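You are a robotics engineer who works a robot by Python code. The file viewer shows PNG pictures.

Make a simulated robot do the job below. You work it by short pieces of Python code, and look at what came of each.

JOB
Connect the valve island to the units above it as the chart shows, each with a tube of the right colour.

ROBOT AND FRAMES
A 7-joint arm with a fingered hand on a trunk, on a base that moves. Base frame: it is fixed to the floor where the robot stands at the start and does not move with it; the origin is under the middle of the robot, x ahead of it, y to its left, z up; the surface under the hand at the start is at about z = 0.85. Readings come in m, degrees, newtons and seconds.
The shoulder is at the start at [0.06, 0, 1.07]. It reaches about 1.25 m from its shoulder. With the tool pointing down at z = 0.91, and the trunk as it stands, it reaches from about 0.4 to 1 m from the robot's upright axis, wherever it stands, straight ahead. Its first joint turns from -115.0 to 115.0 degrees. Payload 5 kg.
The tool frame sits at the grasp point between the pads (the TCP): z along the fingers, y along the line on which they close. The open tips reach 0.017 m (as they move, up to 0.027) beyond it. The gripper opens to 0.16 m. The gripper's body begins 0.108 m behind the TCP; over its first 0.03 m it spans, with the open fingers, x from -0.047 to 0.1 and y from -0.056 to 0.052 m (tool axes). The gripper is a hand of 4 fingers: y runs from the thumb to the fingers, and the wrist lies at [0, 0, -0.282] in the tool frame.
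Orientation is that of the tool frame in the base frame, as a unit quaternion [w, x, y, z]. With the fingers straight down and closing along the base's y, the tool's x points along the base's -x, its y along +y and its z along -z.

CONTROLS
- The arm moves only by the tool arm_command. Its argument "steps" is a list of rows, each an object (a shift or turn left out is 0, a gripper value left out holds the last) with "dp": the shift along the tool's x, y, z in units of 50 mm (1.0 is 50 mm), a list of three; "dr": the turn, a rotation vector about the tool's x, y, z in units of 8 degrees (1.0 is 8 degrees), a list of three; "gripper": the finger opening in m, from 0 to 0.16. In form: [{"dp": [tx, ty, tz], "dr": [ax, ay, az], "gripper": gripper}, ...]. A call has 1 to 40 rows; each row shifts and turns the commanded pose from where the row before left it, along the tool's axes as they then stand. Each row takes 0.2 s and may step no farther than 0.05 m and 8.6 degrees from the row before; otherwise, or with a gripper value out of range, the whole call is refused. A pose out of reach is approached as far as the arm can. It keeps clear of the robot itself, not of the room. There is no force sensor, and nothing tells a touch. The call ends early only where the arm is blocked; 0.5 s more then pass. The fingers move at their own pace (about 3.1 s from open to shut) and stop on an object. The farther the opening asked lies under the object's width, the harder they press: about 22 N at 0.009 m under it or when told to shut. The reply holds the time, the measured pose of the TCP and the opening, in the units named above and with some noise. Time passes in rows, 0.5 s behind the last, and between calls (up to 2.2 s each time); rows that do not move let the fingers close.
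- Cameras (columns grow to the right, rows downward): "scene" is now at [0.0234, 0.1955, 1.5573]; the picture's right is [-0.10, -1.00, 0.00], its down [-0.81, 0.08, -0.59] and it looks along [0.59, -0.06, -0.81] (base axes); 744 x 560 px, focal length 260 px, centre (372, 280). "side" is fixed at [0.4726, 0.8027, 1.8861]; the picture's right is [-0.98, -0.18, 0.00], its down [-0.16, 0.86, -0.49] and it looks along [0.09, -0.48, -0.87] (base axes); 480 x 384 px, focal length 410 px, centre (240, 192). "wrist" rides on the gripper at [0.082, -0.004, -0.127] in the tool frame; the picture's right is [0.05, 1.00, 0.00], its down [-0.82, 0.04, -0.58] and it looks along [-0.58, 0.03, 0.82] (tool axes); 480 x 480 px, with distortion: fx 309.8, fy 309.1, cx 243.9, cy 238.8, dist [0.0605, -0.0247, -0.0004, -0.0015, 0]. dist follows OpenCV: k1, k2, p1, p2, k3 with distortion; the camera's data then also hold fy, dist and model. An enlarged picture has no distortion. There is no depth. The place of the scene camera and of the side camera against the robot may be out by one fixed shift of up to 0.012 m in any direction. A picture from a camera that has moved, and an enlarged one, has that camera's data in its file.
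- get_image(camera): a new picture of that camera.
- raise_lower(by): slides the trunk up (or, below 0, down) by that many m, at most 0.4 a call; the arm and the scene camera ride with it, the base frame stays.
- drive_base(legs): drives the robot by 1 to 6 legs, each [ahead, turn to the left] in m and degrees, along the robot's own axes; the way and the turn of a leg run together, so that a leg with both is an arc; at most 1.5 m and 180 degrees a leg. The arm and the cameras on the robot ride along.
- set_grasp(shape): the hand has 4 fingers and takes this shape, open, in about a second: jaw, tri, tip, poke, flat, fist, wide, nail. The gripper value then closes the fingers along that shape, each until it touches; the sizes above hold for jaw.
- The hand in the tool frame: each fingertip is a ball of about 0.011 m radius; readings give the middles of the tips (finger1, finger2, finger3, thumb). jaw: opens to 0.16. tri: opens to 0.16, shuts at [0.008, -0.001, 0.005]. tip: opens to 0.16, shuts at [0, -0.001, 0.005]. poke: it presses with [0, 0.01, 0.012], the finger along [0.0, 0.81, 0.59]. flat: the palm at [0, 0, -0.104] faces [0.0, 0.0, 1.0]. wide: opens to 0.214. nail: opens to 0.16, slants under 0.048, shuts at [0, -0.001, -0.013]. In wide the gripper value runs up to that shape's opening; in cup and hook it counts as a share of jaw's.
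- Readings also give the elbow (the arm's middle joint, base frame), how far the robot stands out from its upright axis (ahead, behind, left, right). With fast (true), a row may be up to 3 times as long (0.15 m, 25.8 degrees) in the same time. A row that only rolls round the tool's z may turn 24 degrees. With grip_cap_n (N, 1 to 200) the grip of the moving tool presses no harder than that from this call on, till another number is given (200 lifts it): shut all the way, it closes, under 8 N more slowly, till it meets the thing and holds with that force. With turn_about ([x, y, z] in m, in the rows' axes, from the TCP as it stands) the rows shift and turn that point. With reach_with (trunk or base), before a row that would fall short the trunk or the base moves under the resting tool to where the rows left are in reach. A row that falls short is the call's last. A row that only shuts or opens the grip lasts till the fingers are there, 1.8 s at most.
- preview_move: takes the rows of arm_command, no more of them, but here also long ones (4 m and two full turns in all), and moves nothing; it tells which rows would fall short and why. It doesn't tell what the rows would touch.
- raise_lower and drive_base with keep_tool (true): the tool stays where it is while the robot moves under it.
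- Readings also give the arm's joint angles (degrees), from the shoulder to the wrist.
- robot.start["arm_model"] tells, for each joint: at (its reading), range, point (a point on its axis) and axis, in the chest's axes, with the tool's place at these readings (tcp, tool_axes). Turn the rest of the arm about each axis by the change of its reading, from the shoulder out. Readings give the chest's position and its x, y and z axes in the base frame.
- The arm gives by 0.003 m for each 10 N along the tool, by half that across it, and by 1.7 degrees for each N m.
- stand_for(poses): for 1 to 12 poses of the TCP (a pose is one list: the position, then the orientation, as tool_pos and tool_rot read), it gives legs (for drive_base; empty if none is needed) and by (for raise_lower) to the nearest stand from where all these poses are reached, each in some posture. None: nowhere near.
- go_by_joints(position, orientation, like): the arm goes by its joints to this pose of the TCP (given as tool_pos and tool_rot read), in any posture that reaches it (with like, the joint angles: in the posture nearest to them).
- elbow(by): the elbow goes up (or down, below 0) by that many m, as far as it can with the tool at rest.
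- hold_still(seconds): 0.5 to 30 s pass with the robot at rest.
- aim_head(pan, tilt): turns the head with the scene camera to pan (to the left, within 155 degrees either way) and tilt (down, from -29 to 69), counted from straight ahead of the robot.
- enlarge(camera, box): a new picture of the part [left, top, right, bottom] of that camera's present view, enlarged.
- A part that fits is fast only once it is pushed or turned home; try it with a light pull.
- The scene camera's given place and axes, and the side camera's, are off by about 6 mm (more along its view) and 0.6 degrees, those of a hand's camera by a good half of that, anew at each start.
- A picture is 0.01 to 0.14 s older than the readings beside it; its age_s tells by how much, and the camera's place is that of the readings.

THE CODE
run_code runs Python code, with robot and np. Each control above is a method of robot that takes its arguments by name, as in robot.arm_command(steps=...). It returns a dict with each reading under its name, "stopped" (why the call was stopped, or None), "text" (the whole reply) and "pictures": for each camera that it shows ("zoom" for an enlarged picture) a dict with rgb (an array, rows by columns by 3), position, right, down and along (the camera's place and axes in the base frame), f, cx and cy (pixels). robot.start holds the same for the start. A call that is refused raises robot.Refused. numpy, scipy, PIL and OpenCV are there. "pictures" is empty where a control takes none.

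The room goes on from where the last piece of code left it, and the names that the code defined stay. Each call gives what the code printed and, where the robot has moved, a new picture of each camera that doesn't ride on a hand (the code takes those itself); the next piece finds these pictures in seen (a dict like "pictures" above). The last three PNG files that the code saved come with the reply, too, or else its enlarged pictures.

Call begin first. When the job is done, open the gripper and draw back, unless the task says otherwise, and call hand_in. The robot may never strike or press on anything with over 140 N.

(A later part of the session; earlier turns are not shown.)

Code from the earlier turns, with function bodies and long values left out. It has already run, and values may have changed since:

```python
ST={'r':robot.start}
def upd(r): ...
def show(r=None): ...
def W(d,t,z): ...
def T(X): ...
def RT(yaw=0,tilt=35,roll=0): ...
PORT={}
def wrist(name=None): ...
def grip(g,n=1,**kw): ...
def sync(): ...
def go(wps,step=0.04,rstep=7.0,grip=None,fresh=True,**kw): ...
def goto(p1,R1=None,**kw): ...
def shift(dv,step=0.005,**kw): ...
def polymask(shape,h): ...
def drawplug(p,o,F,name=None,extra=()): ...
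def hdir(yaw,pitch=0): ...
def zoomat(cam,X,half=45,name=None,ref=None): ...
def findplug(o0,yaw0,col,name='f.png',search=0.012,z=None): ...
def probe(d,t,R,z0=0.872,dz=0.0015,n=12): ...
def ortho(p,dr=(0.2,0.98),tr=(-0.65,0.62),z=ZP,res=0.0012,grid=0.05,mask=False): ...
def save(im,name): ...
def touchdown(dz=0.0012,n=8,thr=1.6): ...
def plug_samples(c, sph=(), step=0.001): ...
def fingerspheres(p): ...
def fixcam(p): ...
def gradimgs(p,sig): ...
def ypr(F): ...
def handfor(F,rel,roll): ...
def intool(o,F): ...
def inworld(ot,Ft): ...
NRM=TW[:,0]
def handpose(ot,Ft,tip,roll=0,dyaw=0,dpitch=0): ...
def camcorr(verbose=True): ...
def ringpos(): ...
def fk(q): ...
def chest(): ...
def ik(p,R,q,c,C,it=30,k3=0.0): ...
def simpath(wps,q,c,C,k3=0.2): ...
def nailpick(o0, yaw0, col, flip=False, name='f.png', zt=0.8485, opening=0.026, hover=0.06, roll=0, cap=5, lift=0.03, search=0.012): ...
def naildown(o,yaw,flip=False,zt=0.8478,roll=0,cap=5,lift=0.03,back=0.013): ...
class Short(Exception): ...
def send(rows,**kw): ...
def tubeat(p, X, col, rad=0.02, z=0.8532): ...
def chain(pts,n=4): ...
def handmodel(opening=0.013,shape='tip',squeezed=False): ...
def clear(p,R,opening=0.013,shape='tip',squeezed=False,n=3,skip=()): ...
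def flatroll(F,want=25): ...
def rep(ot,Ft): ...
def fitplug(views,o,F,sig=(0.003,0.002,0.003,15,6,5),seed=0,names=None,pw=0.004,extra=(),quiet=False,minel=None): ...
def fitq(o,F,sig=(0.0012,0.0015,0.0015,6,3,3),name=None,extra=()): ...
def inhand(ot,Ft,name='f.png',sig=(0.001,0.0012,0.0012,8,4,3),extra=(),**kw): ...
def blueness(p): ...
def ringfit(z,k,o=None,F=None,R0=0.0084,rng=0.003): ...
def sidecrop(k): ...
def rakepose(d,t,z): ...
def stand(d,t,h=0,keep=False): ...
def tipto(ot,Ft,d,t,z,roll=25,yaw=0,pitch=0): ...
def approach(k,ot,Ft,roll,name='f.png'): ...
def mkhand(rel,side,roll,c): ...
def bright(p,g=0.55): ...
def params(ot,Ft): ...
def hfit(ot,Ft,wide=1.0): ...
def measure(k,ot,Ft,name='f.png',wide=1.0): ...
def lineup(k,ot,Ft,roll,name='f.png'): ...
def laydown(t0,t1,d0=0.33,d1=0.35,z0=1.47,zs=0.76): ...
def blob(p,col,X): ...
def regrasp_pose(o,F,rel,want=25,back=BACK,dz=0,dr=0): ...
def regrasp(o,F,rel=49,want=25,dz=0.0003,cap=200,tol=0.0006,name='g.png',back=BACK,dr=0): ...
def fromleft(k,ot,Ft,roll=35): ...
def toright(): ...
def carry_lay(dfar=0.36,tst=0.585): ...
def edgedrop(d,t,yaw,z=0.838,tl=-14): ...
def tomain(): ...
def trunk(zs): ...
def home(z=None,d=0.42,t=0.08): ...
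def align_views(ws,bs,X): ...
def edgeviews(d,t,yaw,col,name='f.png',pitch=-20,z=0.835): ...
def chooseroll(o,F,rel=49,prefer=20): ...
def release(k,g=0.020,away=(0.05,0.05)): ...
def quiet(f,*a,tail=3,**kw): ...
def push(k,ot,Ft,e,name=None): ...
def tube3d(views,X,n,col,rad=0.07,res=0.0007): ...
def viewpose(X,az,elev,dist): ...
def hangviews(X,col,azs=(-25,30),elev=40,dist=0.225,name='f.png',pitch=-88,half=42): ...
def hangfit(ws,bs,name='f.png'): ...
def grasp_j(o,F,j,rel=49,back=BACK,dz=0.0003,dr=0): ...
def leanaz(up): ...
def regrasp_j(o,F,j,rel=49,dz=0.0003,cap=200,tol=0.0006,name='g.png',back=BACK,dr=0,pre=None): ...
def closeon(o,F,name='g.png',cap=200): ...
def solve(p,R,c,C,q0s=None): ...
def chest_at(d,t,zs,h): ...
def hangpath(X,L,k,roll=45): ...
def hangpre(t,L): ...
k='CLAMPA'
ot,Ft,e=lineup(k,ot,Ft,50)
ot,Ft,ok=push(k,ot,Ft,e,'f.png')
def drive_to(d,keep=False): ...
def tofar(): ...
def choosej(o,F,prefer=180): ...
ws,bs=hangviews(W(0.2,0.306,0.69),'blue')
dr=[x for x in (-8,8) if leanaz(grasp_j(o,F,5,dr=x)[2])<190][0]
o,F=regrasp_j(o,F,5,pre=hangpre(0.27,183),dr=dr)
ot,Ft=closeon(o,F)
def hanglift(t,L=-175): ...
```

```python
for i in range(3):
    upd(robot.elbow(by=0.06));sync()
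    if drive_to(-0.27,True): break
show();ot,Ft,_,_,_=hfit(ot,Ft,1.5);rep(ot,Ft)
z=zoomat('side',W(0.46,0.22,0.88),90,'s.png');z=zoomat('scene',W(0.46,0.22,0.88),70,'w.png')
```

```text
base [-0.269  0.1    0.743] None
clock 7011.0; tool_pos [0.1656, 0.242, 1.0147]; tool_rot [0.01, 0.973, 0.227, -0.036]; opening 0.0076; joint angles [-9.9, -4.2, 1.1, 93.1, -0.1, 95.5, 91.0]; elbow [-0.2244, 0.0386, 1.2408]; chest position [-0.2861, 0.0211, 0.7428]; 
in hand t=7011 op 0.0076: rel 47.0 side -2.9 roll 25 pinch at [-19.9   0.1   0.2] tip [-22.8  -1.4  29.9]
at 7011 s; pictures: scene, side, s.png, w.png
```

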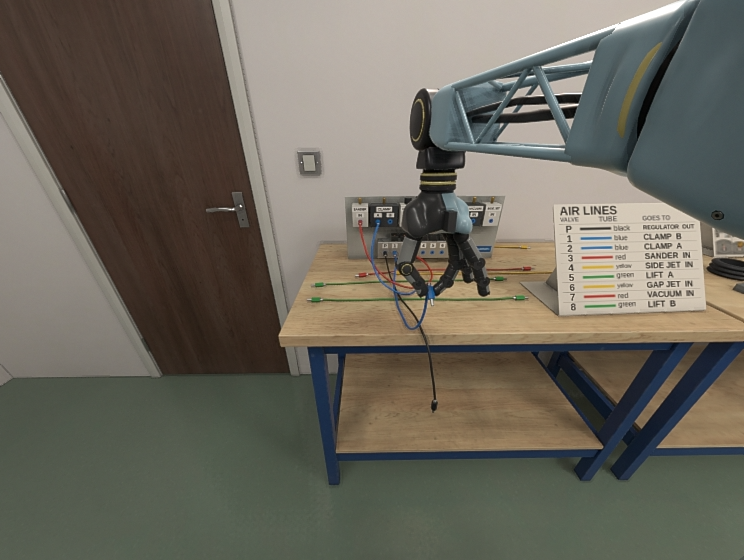

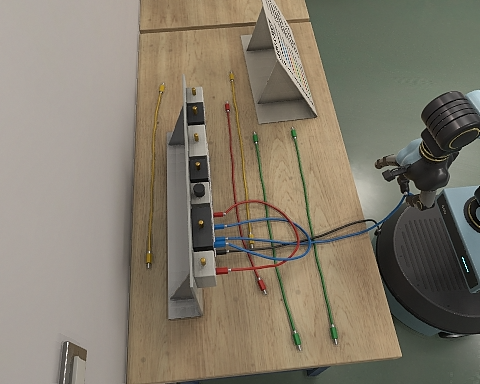

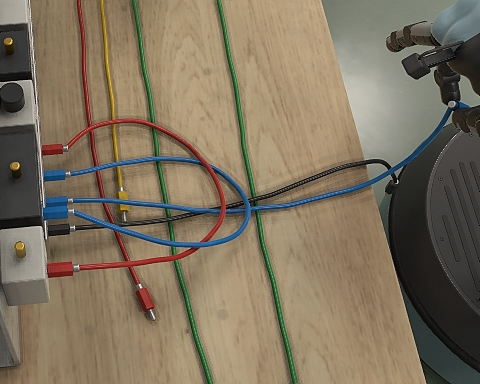

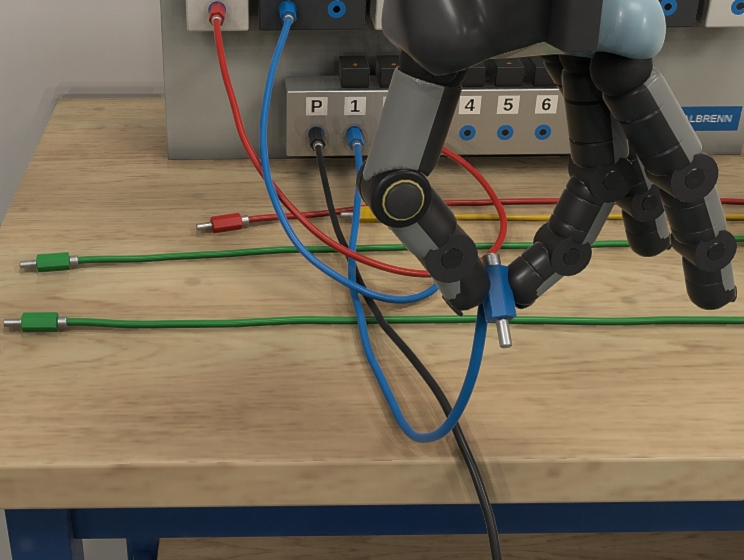

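```python
k='CLAMPB';tk=T(PORT[k])[1]
wps=[tipto(ot,Ft,0.29,0.10,1.02,0,-130,-25),tipto(ot,Ft,0.40,0.05,1.05,0,-85,-10),tipto(ot,Ft,0.52,0.08,1.07,10,-40,-5),tipto(ot,Ft,0.59,0.16,1.06,35,-5,0),tipto(ot,Ft,0.63,tk-0.015,1.03,50,0,0),tipto(ot,Ft,0.675,tk-0.003,1.018,50)]
print([(q[5],q[6],m,e) for q,m,e in simpath(wps,ST['r']['joint angles'],*chest(),k3=0.1)],min(clear(p,R,squeezed=True,n=1) for p,R in wps))
go(wps,step=0.022,rstep=5);show();wrist('w.png')
ot,Ft,e=lineup(k,ot,Ft,50);show()
```

```text
[(np.float64(109.0), np.float64(45.0), 99, np.float64(0.0)), (np.float64(96.0), np.float64(5.0), 96, np.float64(0.0)), (np.float64(57.0), np.float64(-29.0), 57, np.float64(0.0)), (np.float64(36.0), np.float64(-101.0), 35, np.float64(0.0)), (np.float64(39.0), np.float64(-117.0), 37, np.float64(0.0)), (np.float64(38.0), np.float64(-115.0), 38, np.float64(0.0))] [(43.5, 'idleF', 'units')]
clock 7021.2; tool_pos [0.5504, 0.3892, 1.0207]; tool_rot [0.309, 0.029, 0.84, 0.446]; opening 0.0076; joint angles [12.0, 17.1, 11.4, 87.5, 64.6, 36.5, -113.5]; elbow [-0.0413, 0.0605, 1.2093]; chest position [-0.2861, 0.0211, 0.7428]; 
clear [(6.7, 'idleF', 'pins'), (7.1, 'idleF', 'units')] [(7.7, 'thumb', 'units')]
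 tip [-9.9 -1.4 -0.8] yp [-0.6 -1.6] ring [ 0.  -0.2] 33 0.61 lag [ 0.  -1.  -0.8] fit 0.66 rel 47.0 side -3.0 up 0.4
 tip [-3.5  0.2  1. ] yp [-0.7 -1.6] ring [0.5 0.3] 26 0.6 lag [ 0.  -0.1  0.6] fit 0.68 rel 46.9 side -3.1 up 0.4
 tip [-3.5  0.3  1.1] yp [-0.7 -1.6] ring [0.8 0.4] 25 0.58 lag [0.  0.3 1.5] fit 0.68 rel 46.9 side -3.1 up 0.4
 tip [-1.3  0.5 -0.6] yp [-0.7 -1.7] ring [0.5 0.1] 33 0.59 lag [2.2 0.5 0.5] fit 0.68 rel 46.9 side -3.0 up 0.4
 tip [-2.3 -0.3 -0.5] yp [-0.8 -1.7] ring [0.  0.1] 31 0.6 lag [ 1.8 -0.4  0.2] fit 0.67 rel 46.9 side -3.1 up 0.4
clock 7024.3; tool_pos [0.5772, 0.4019, 1.0181]; tool_rot [0.303, 0.037, 0.846, 0.437]; opening 0.0076; joint angles [9.6, 20.4, 10.1, 82.3, 59.7, 36.4, -107.7]; elbow [-0.0184, 0.0721, 1.1965]; chest position [-0.286, 0.0211, 0.7428];
at 7024 s; pictures: scene, side, w.png, f.png
```

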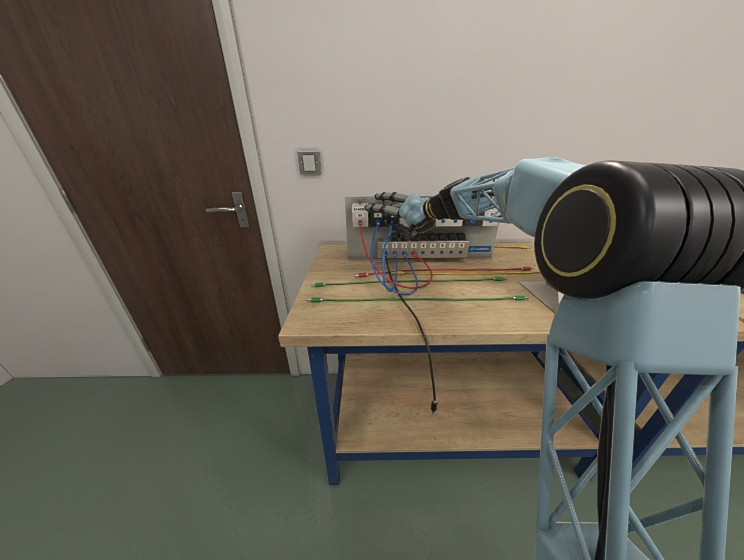

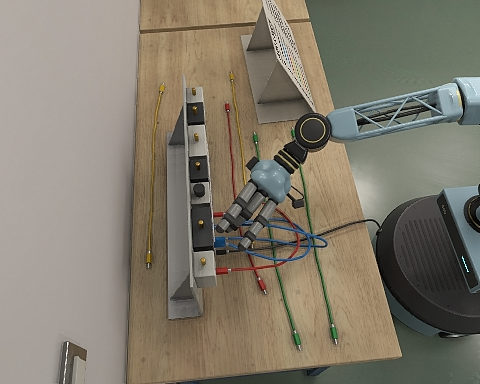

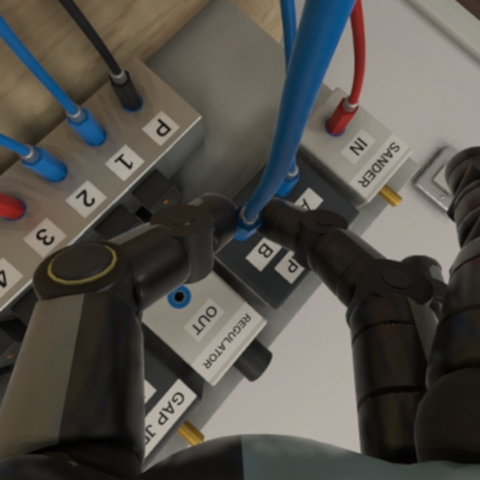

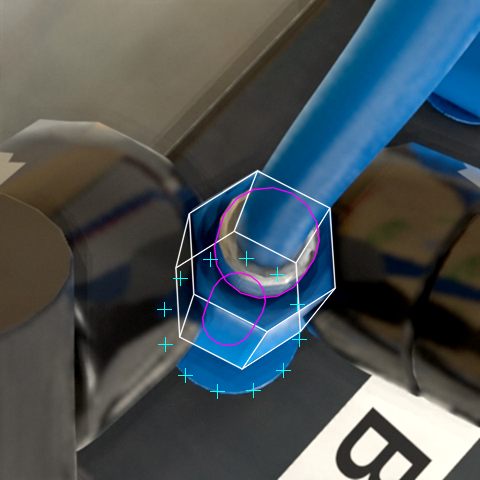

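```python
ot,Ft,ok=push(k,ot,Ft,e,'f.png')
if ok:
    release(k);z=zoomat('side',PORT[k]-NRM*0.02,32,'s.png');wrist('w.png')
```

```text
tip [ 2.5 -0.4  0.2] yp [-0.7 -1.6] ring [ 1.1 -0.9] 27 0.58 lag [ 0.4  0.4 -0.4] fit 0.67 rel 46.9 side -3.1 up 0.4
 tip [5.3 0.1 0.1] yp [-0. -1.] ring [ 0.5 -0.8] 27 0.58 lag [ 0.2  0.  -0.3] fit 0.68 rel 47.0 side -2.2 up 0.4
 tip [7.7 0.1 0.1] yp [-0.6 -0.3] ring [ 0.9 -1.1] 28 0.54 lag [-0.4  0.8 -0.7] fit 0.69 rel 46.1 side -2.1 up 0.4
 tip [9.  0.3 1.8] yp [0.4 0.7] ring [ 1.  -0.1] 12 0.61 lag [-1.9  0.7  1.1] fit 0.65 rel 46.2 side -0.6 up 0.2
 tip [10.4  0.5  1.8] yp [0.5 0.6] ring [1.8 0.1] 12 0.6 lag [-2.5  1.4  1.2] fit 0.67 rel 46.3 side -0.6 up 0.3
 tip [11.4  0.4  1.5] yp [0.3 0.2] ring [ 0.3 -0.7] 10 0.63 lag [-3.5 -0.2  0.3] fit 0.69 rel 46.4 side -1.0 up 0.3
 tip [14.8  0.5  1.2] yp [ 0.2 -0.2] ring [ 0.6 -1.5] 7 0.59 lag [-2.   0.2 -0.7] fit 0.69 rel 46.6 side -1.3 up 0.4
 tip [15.4 -1.  -0. ] yp [ 0.3 -0.3] ring [0. 0.] 0 0 lag [-3.5 -2.  -0.3] fit 0.70 rel 46.8 side -1.4 up 0.4
seated
pull lag 2.7 came back -0.9
at 7036 s; pictures: scene, side, f.png, s.png, w.png
```

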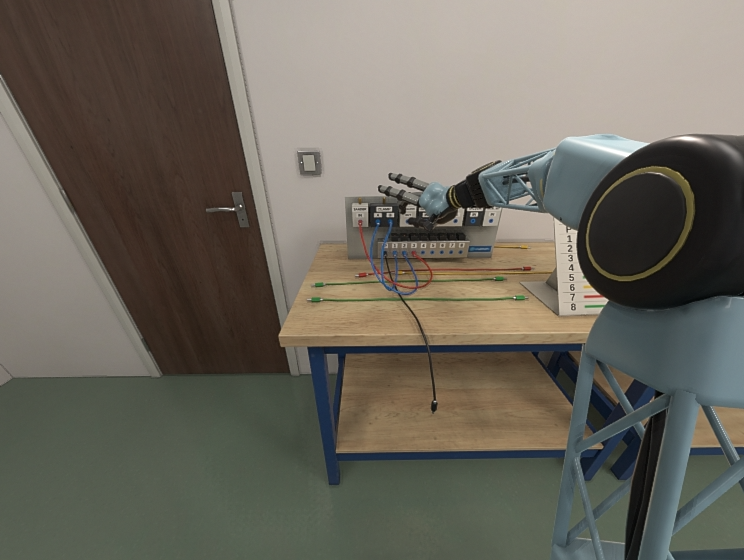

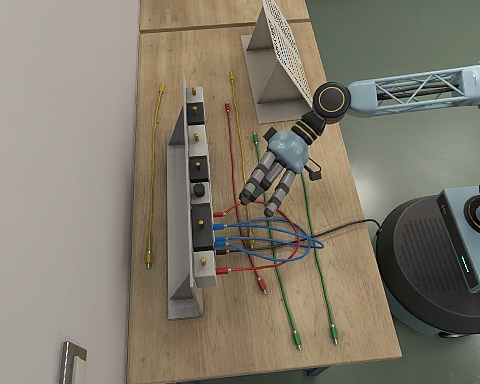

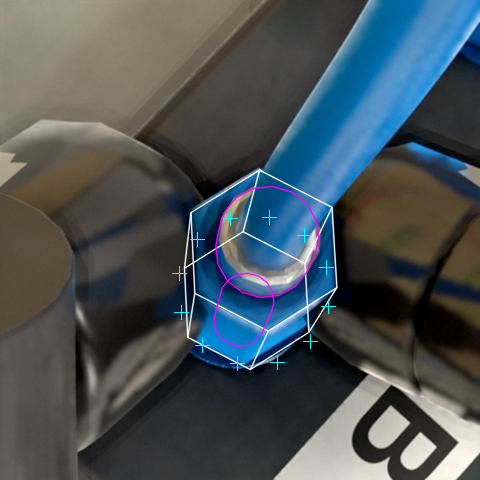

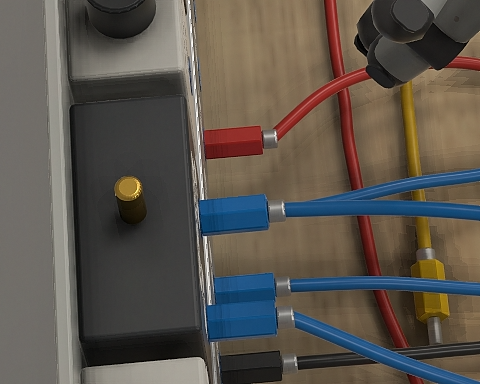

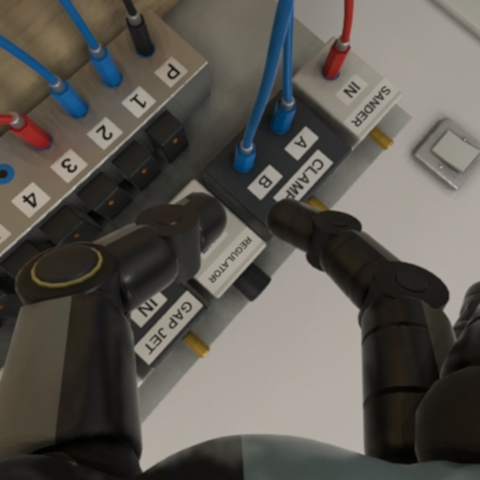

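```python
tofar()
z=zoomat('side',W(0.2,0.13,0.70),30,'s.png');z2=zoomat('scene',W(0.2,0.13,0.70),40,'w.png')
ws,bs=hangviews(W(0.2,0.135,0.69),'black',half=55);print(bs)
```

```text
base [-0.721  0.1    0.743] None
clock 7048.6; tool_pos [0.109, 0.1458, 0.7339]; tool_rot [0.118, -0.39, 0.912, 0.049]; opening 0.0592; joint angles [16.4, 33.7, 22.6, 80.3, -6.6, 55.1, -116.0]; elbow [-0.3528, -0.0732, 1.1362]; chest position [-0.7201, -0.1054, 0.7433]; 
[array([313.7147, 248.6758]), array([311.1597, 298.8755])]
at 7049 s; pictures: scene, side, s.png, w.png, f.png
```

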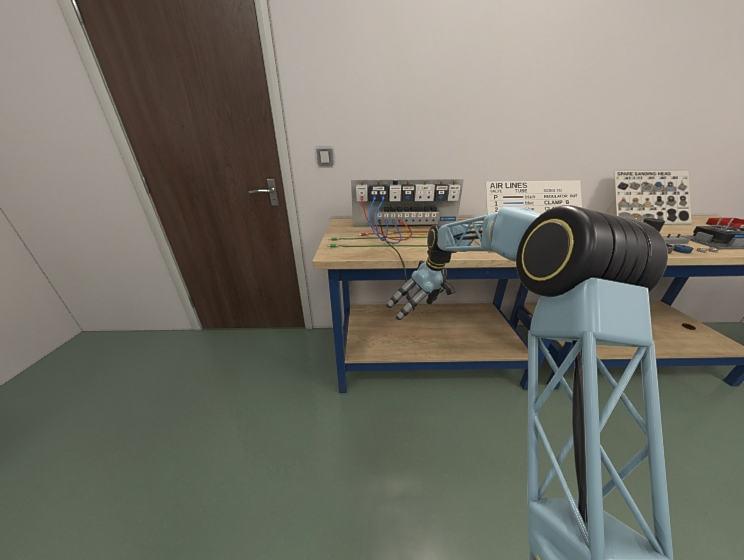

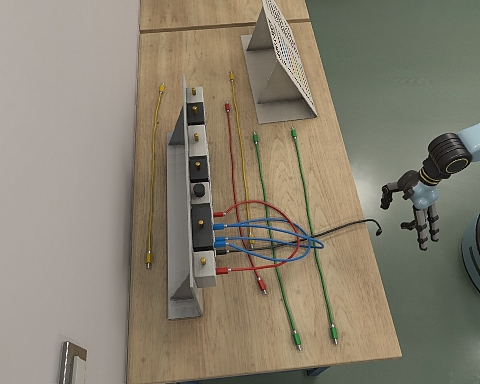

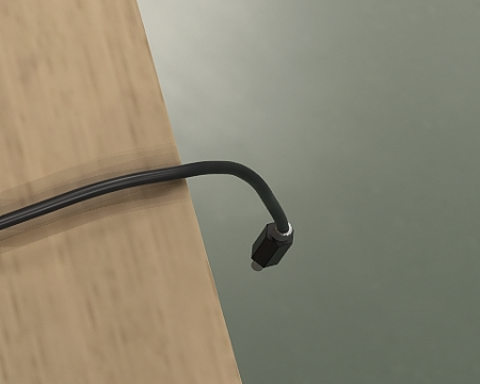

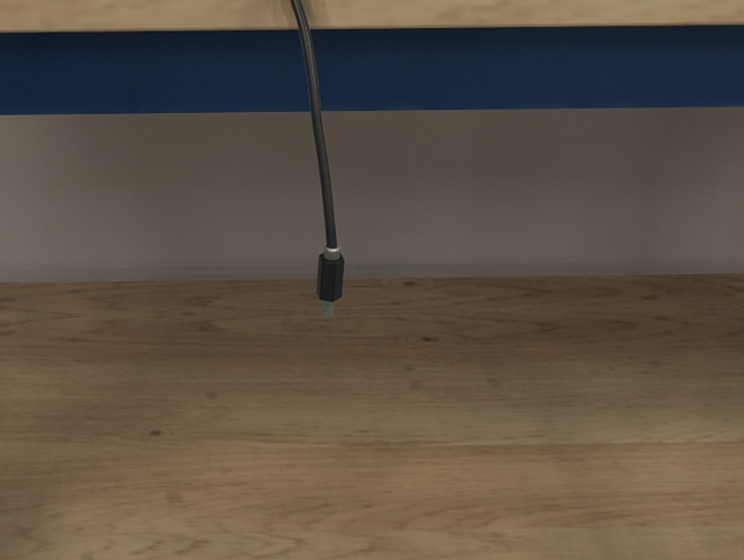

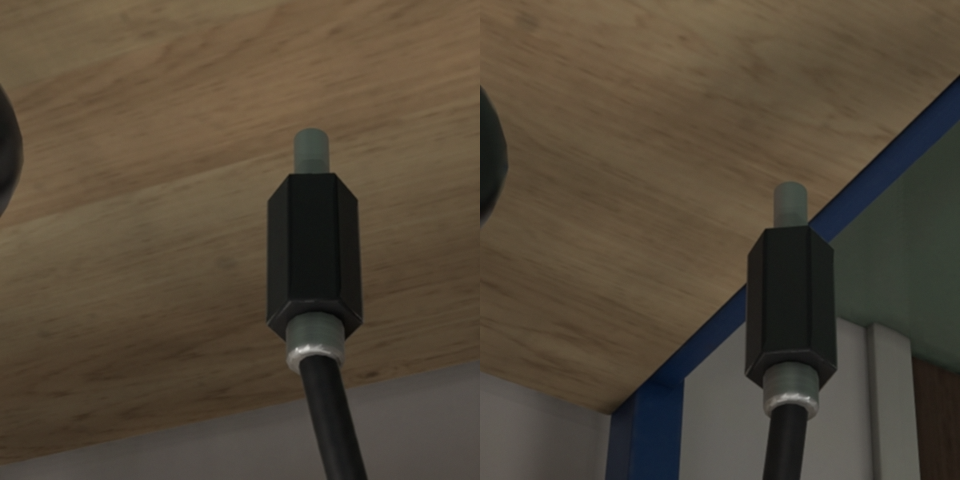

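```python
o,F=hangfit(ws,bs);j,dr,L=choosej(o,F)
o,F=regrasp_j(o,F,j,pre=hangpre(0.13,L),dr=dr)
```

```text
blob [0.1988 0.1486 0.6973] [0.0001 0.0001]
hang fit [0.1991 0.1486 0.6866] axis [ 0.0117  0.006  -0.9999] 0.39
lean choice (5, 0, 191)
[(72.0, 'idleR', 'under'), (78.3, 'idleR', 'table'), (100.6, 'finger', 'under')]
clock 7058.6; tool_pos [0.1457, 0.1974, 0.7077]; tool_rot [-0.087, 0.908, 0.222, 0.346]; opening 0.0282; joint angles [-1.7, 28.6, -0.9, 98.2, 33.1, 14.0, 50.1]; elbow [-0.3997, -0.0054, 1.16]; chest position [-0.7201, -0.1053, 0.743]; 
  centre err axial -1.4 side -0.5 up -0.4 [47.9  0.2 31.3] lag [ 0.   0.7 -1.8] fit 0.57
at 7059 s; pictures: scene, side, f.png, g.png
```

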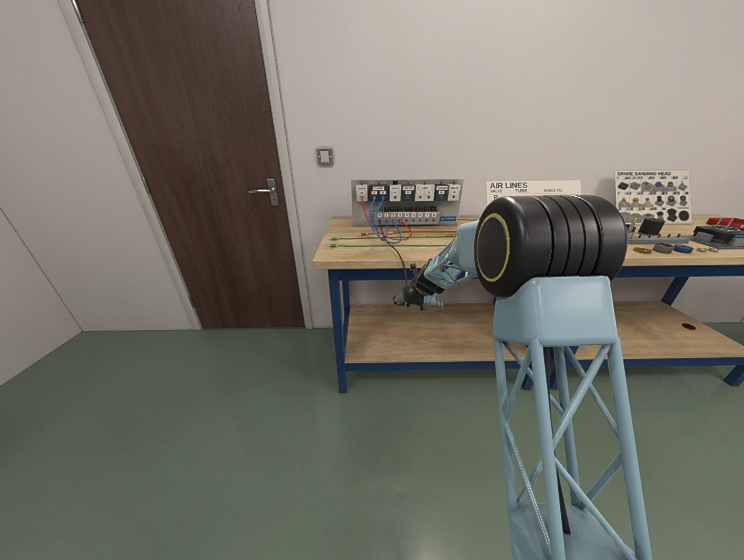

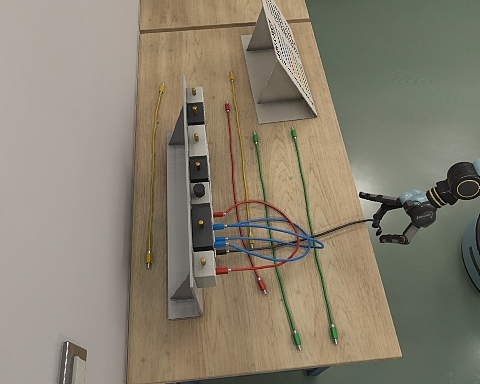

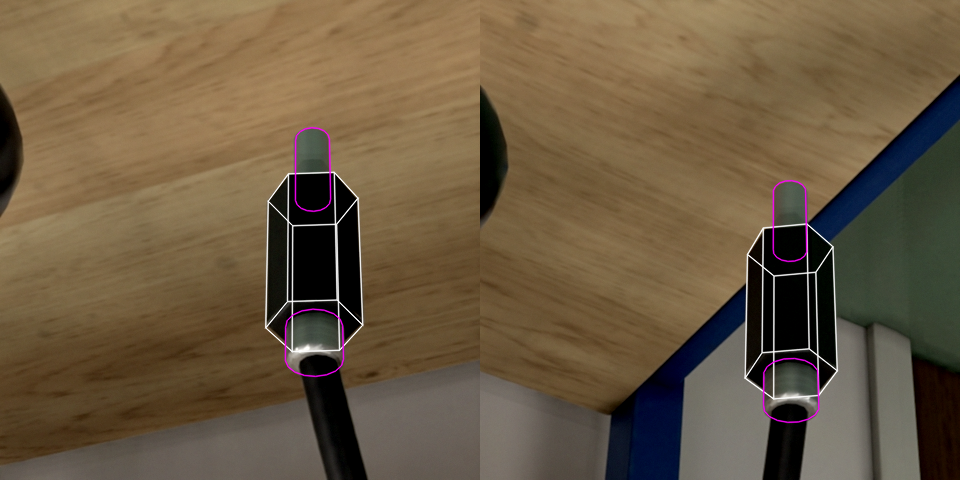

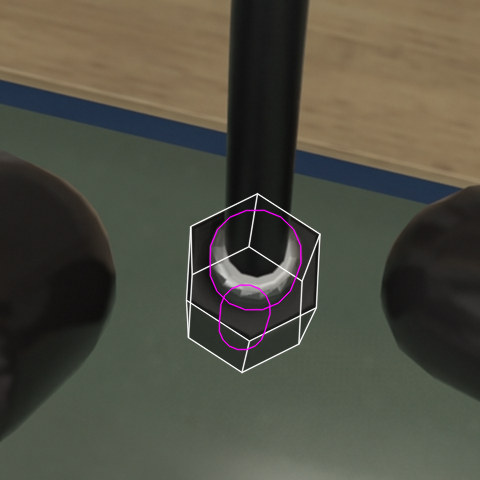

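```python
ot,Ft=closeon(o,F)
def hanglift(t,L=-175):
    p,R=ST['cmd'];t0=T(p)[1]
    go([(p+W(-0.02,0,0.04),R),(W(0.165,t0,0.84),RT(L,-22))],step=0.02,rstep=4)
    for i in range(2):
        upd(robot.elbow(by=0.06));sync()
        if drive_to(-0.52,True): break
    go([(W(0.19,(t0+t)/2,0.93),RT(-172,-5)),(W(0.225,t,1.01),RT(-170,5))],step=0.02,rstep=4)
    for i in range(3):
        upd(robot.elbow(by=0.06));sync()
        if drive_to(-0.27,True): break
    show()
hanglift(0.13)
ot,Ft,_,_,_=hfit(ot,Ft,1.2);rep(ot,Ft)
k='REG';tk=T(PORT[k])[1]
wps=[tipto(ot,Ft,0.29,0.07,1.02,0,-130,-25),tipto(ot,Ft,0.40,0.03,1.05,0,-85,-10),tipto(ot,Ft,0.52,0.05,1.07,10,-40,-5),tipto(ot,Ft,0.59,0.11,1.06,35,-5,0),tipto(ot,Ft,0.63,tk-0.015,1.03,50,0,0),tipto(ot,Ft,0.675,tk-0.003,1.018,50)]
print([(int(q[5]),int(q[6]),m,float(e)) for q,m,e in simpath(wps,ST['r']['joint angles'],*chest(),k3=0.1)],min(clear(p,R,squeezed=True,n=1) for p,R in wps))
go(wps,step=0.022,rstep=5);show();wrist('w.png')
ot,Ft,e=lineup(k,ot,Ft,50);show()
```

```text
closed 0.0096
in hand t=7060 op 0.0096: rel 46.9 side -2.2 roll 27 pinch at [-18.3   0.4   0.4] tip [-21.6  -1.3  28.8]
fit 0.53
base [-0.519  0.101  0.742] None
base [-0.269  0.1    0.742] None
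clock 7078.2; tool_pos [0.1798, 0.187, 1.0097]; tool_rot [0.011, 0.973, 0.225, -0.043]; opening 0.0096; joint angles [-8.3, -4.9, -3.3, 94.4, -0.8, 95.5, 84.7]; elbow [-0.2311, 0.0339, 1.2439]; chest position [-0.2868, 0.021, 0.742]; 
in hand t=7078 op 0.0096: rel 47.7 side -2.4 roll 28 pinch at [-18.5   0.3   0.3] tip [-21.5  -1.4  29.3]
[(109, 43, 99, 0.0), (95, 4, 95, 0.0), (55, -31, 55, 0.0), (39, -106, 36, 0.0), (44, -119, 41, 0.0), (42, -118, 42, 0.0)] [(41.9, 'idleF', 'units')]
clock 7088.4; tool_pos [0.5694, 0.3321, 1.0201]; tool_rot [0.315, 0.033, 0.838, 0.444]; opening 0.0096; joint angles [13.0, 17.4, 6.8, 86.9, 67.5, 41.1, -117.2]; elbow [-0.0382, 0.0517, 1.2034]; chest position [-0.2868, 0.021, 0.742]; 
clear [(5.8, 'idleF', 'pins'), (6.0, 'thumb', 'units')] [(6.0, 'thumb', 'units')]
 tip [-10.3  -1.   -0.7] yp [-1.1 -1.4] ring [-0.9 -0.1] 33 0.73 lag [-0.2 -1.1 -0.9] fit 0.53 rel 46.5 side -3.3 up 0.4
 tip [-4.4  0.4  1.1] yp [-0.2 -1.4] ring [ 0.7 -0.4] 24 0.77 lag [-1.   0.4  0. ] fit 0.54 rel 47.3 side -2.8 up 0.5
 tip [-3.6  0.2 -0.2] yp [-1.  -1.7] ring [-0.8 -0.4] 29 0.74 lag [-0.4 -0.5 -0.3] fit 0.53 rel 47.0 side -3.3 up 0.5
clock 7090.8; tool_pos [0.5952, 0.3418, 1.0179]; tool_rot [0.305, 0.039, 0.844, 0.44]; opening 0.0096; joint angles [11.4, 20.9, 6.0, 81.3, 63.4, 41.9, -111.9]; elbow [-0.0104, 0.059, 1.1909]; chest position [-0.2867, 0.021, 0.742];
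at 7091 s; pictures: scene, side, g.png, w.png, f.png
```

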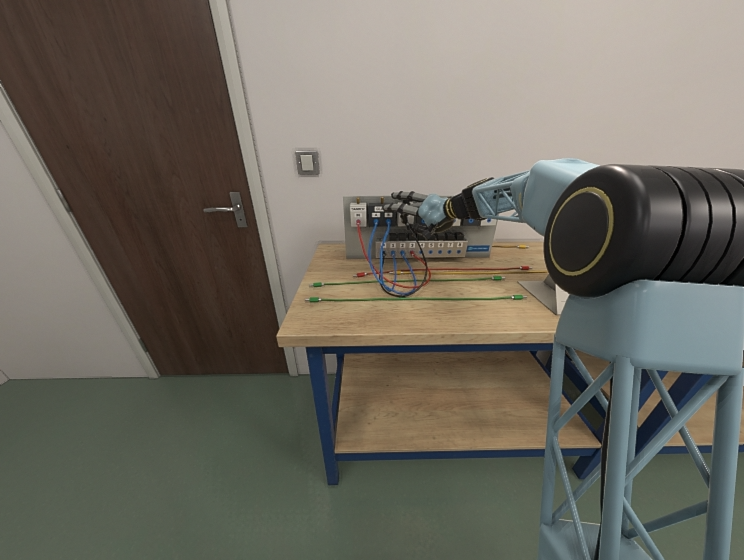

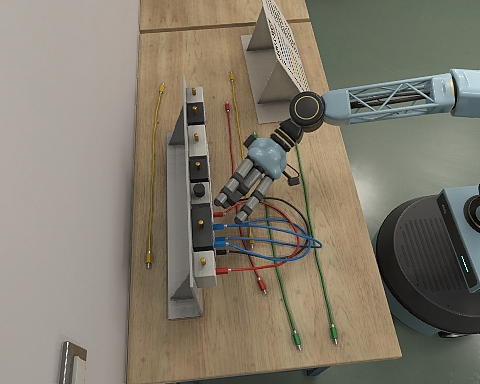

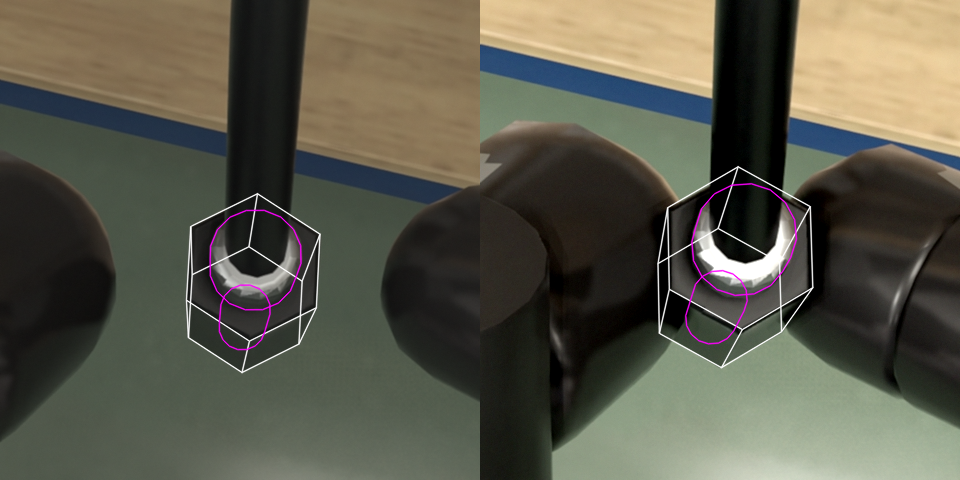

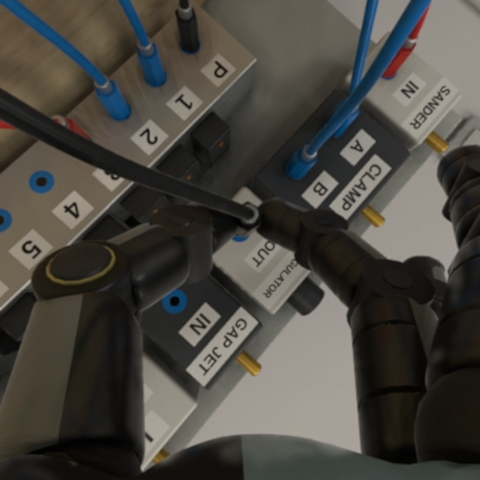

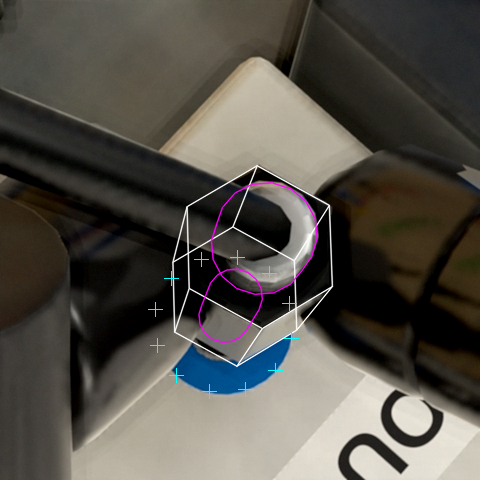

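```python
shift(W(-0.03,0,0),step=0.01)
back=[tipto(ot,Ft,0.63,tk-0.015,1.03,50,0,0),tipto(ot,Ft,0.59,0.11,1.06,35,-5,0),tipto(ot,Ft,0.52,0.05,1.07,10,-40,-5),tipto(ot,Ft,0.40,0.05,1.05,0,-85,-10),tipto(ot,Ft,0.29,0.11,1.02,0,-130,-25),(W(0.21,0.2,0.98),RT(-170,0))]
go(back,step=0.025,rstep=5);upd(robot.elbow(by=0.06));sync();drive_to(-0.52,True)
wps=[(W(0.17,0.30,0.90),RT(-175,-10)),(W(0.17,0.35,0.82),RT(-175,-20)),(W(0.195,0.35,0.725),RT(-175,-25))]
print([(int(q[0]),int(q[5]),int(q[6]),m,float(e)) for q,m,e in simpath(wps,ST['r']['joint angles'],*chest(),k3=0.1)],min(clear(p,R,squeezed=True,n=1) for p,R in wps))
go(wps,step=0.02,rstep=5);show();grip(0.04,1);shift(W(-0.06,0,0.0),step=0.015);shift(W(-0.06,0,0.1),step=0.03);wrist('w.png')
```

```text
base [-0.521  0.102  0.742] None
[(-19, 70, 104, 70, 0.0), (-24, 49, 114, 49, 0.0), (-25, 32, 119, 32, 0.0)] [(61.6, 'cam', 'table')]
clock 7111.6; tool_pos [0.0883, 0.3904, 0.7252]; tool_rot [-0.039, 0.959, 0.18, 0.214]; opening 0.0096; joint angles [-25.9, 16.4, -1.8, 108.3, -14.0, 32.2, 119.2]; elbow [-0.334, 0.0882, 1.2068]; chest position [-0.5287, -0.0477, 0.7422];
at 7117 s; pictures: scene, side, w.png
```

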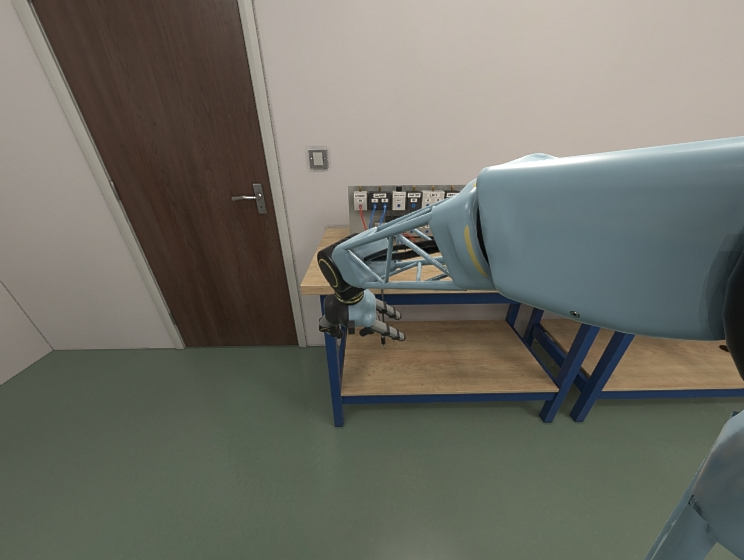

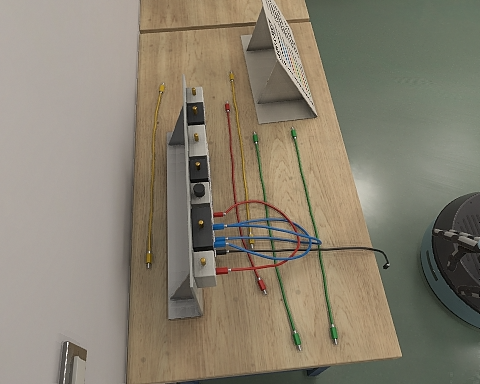

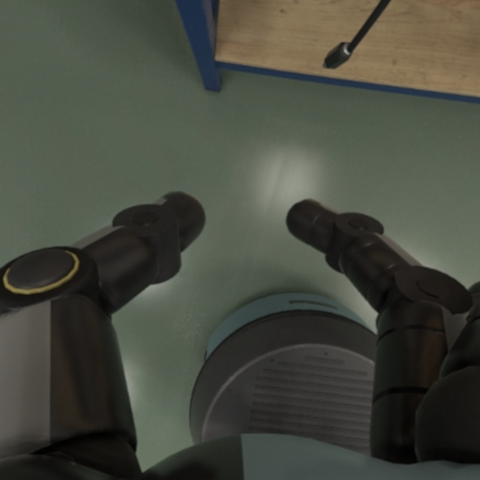

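```python
go([(W(0.06,0.25,0.95),RT(-150,0)),(W(0.08,0.15,1.0),RT(-75,0)),(W(0.12,0.11,1.05),RT(0,15))]);upd(robot.elbow(by=0.06));sync()
drive_to(-0.27)
toright()
goto(W(0.62,-0.40,1.2),RT(-60,0));show()
w_=wrist('w.png');save(ortho(w_,(0.40,0.94),(-0.62,-0.08),res=0.0008),'f.png')
```

```text
base [-0.269  0.1    0.741] None
trunk 1.1586
[[0.0, -57.72], [0.41, 0.0], [0.0, 45.92]]
stand [-0.0484 -0.252   1.1582] -11.9 None tool [ 0.5728 -0.3595  1.3602]
clock 7151.9; tool_pos [0.7071, -0.2114, 1.2001]; tool_rot [-0.004, 0.371, 0.929, 0.0]; opening 0.026; joint angles [-6.9, 17.0, -9.6, 96.4, 3.3, 67.2, -45.6]; elbow [0.2683, -0.2224, 1.6252]; chest position [0.0245, -0.255, 1.1585];
at 7152 s; pictures: scene, side, w.png, f.png
```

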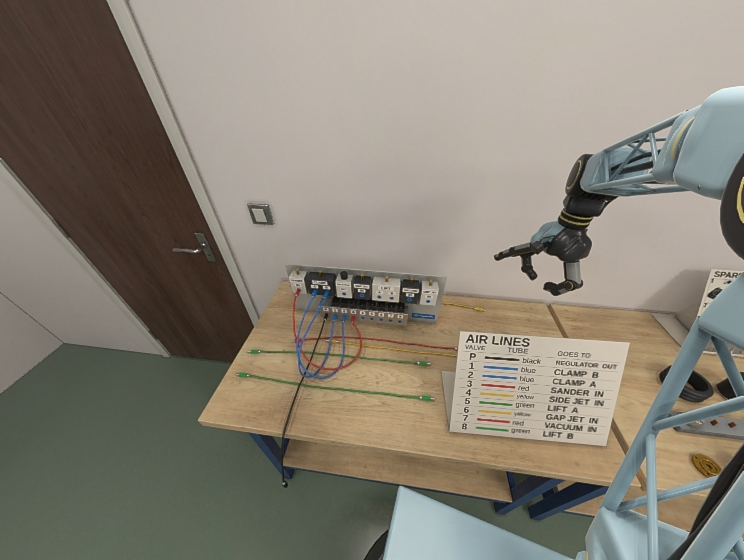

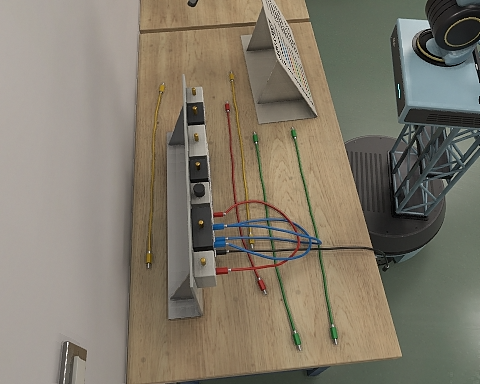

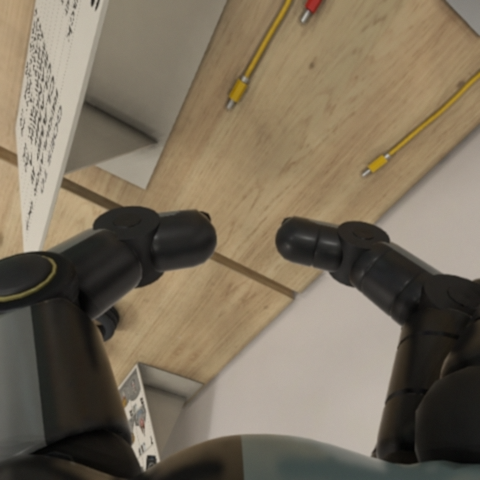

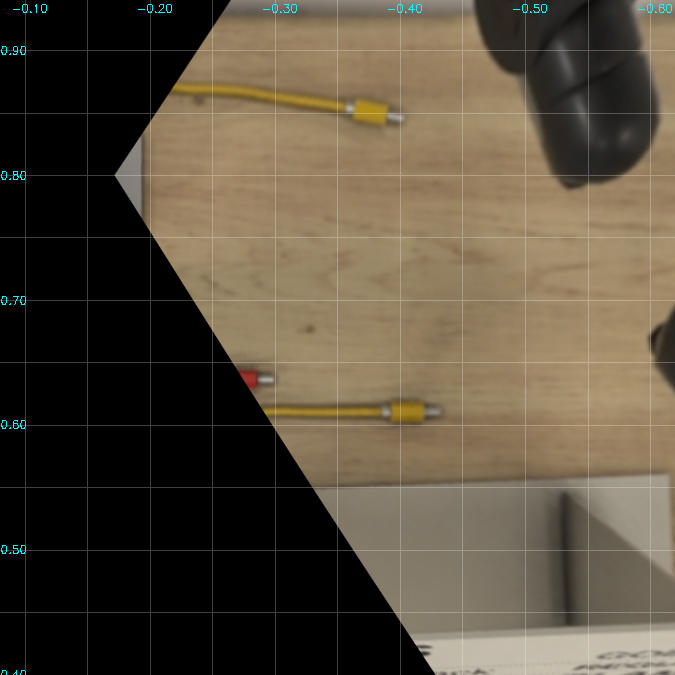

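```python
goto(W(0.612,-0.405,1.05),RT(-90,0));show()
o,yaw=nailpick(W(0.611,-0.418,0.8572),-90,'yellow');print(T(o),yaw)
print(clear(W(0.611,-0.405,0.8478),RT(yaw,0),0.026,'nail',n=5))
```

```text
clock 7153.5; tool_pos [0.702, -0.219, 1.0502]; tool_rot [0.003, 0.603, 0.798, -0.002]; opening 0.026; joint angles [-9.8, 24.2, -13.7, 106.9, 6.9, 49.5, -18.8]; elbow [0.3214, -0.203, 1.5949]; chest position [0.0249, -0.2549, 1.1585]; 
plug yellow [ 0.6122 -0.4164  0.8572] yaw -90.1 score 0.87
[ 0.6122 -0.4164  0.8572] -90.07965729543241
[(-36.2, 'thumb', 'chartb'), (-5.0, 'palm', 'chartb'), (-0.5, 'finger', 'table'), (-0.2, 'thumb', 'table'), (1.5, 'idleF', 'table')]
at 7155 s; pictures: scene, side, f.png
```

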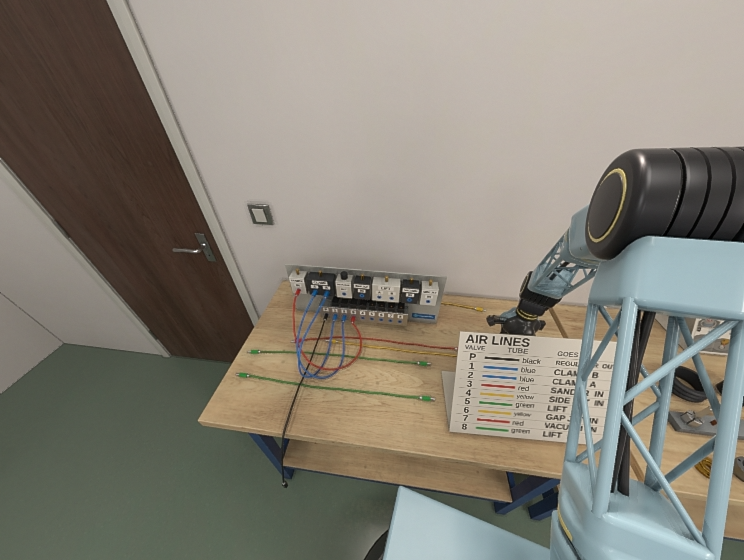

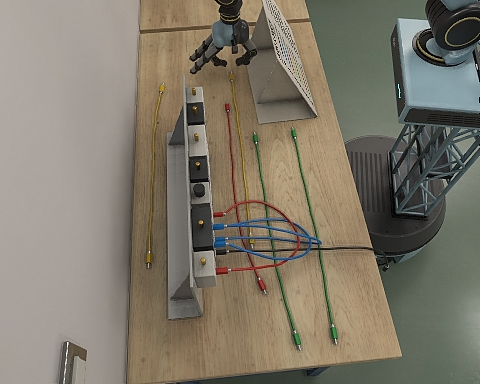

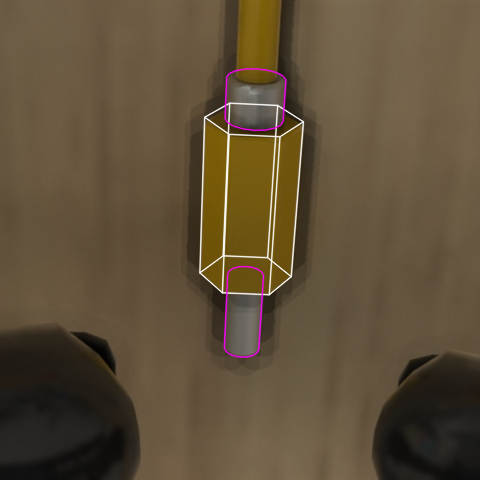

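```python
naildown(o,yaw);a=wrist()['rgb']
go([(W(0.615,-0.47,0.93),RT(-90,5)),(W(0.63,-0.53,1.02),RT(-90,12)),(W(0.64,-0.49,1.14),RT(-90,30))],step=0.02,rstep=4);show()
b=robot.get_image(camera='side')['pictures']['side']['rgb']
upd(robot.raise_lower(by=0.2));upd(robot.raise_lower(by=0.18));sync();show()
save(np.hstack([a,wrist()['rgb'],np.pad(b,((0,96),(0,0),(0,0)))]),'w.png')
```

```text
nail pick: lag [-0.2 -0.2  0.7] opening 0.0078 0.0042
clock 7165.1; tool_pos [0.7518, -0.2919, 1.1394]; tool_rot [0.204, 0.579, 0.774, -0.157]; opening 0.004; joint angles [-30.5, 25.8, -34.2, 101.2, -19.2, 52.3, -1.0]; elbow [0.3006, -0.129, 1.5931]; chest position [0.0232, -0.2559, 1.1588]; 
clock 7171.2; tool_pos [0.7521, -0.2911, 1.5187]; tool_rot [0.206, 0.578, 0.774, -0.156]; opening 0.0035; joint angles [-31.0, 25.8, -34.7, 101.3, -18.9, 52.1, -1.1]; elbow [0.2993, -0.125, 1.9758]; chest position [0.024, -0.2554, 1.5379];
at 7172 s; pictures: scene, side, w.png
```

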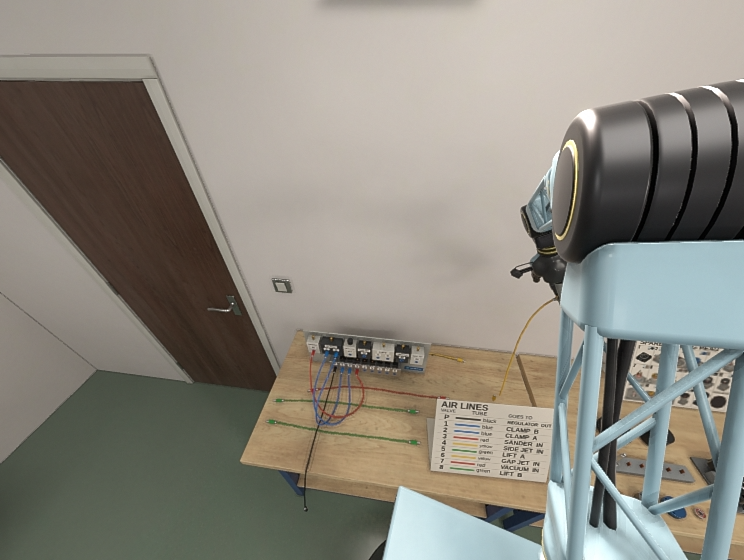

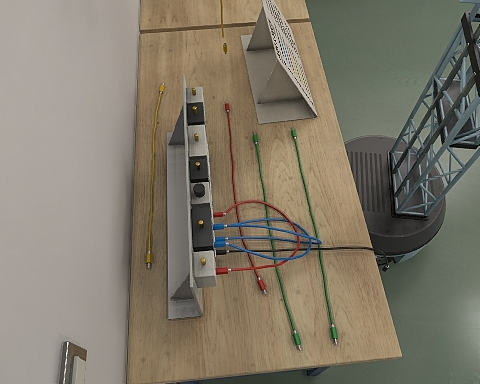

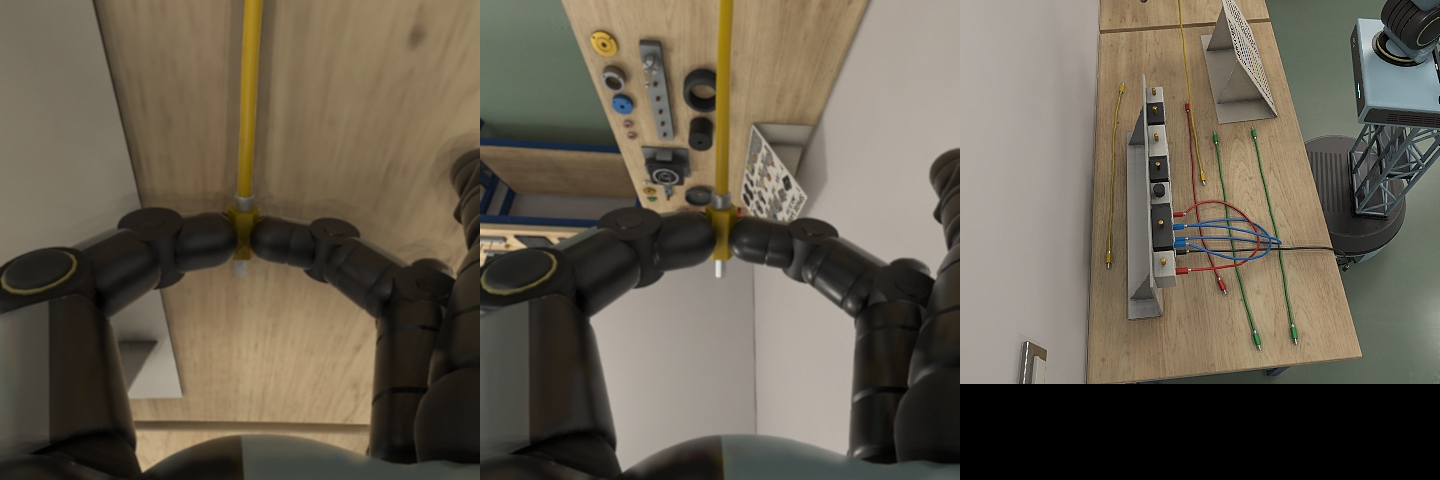

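```python
carry_lay()
```

```text
clock 7206.4; tool_pos [0.1694, 0.6534, 0.8691]; tool_rot [0.0, 0.801, -0.599, -0.001]; opening 0.0036; joint angles [-85.0, 65.2, -12.2, 49.5, 12.2, 66.1, -117.2]; elbow [0.0988, 0.2214, 1.2997]; chest position [0.0235, -0.256, 1.1277];
at 7207 s; pictures: scene, side, w.png
```

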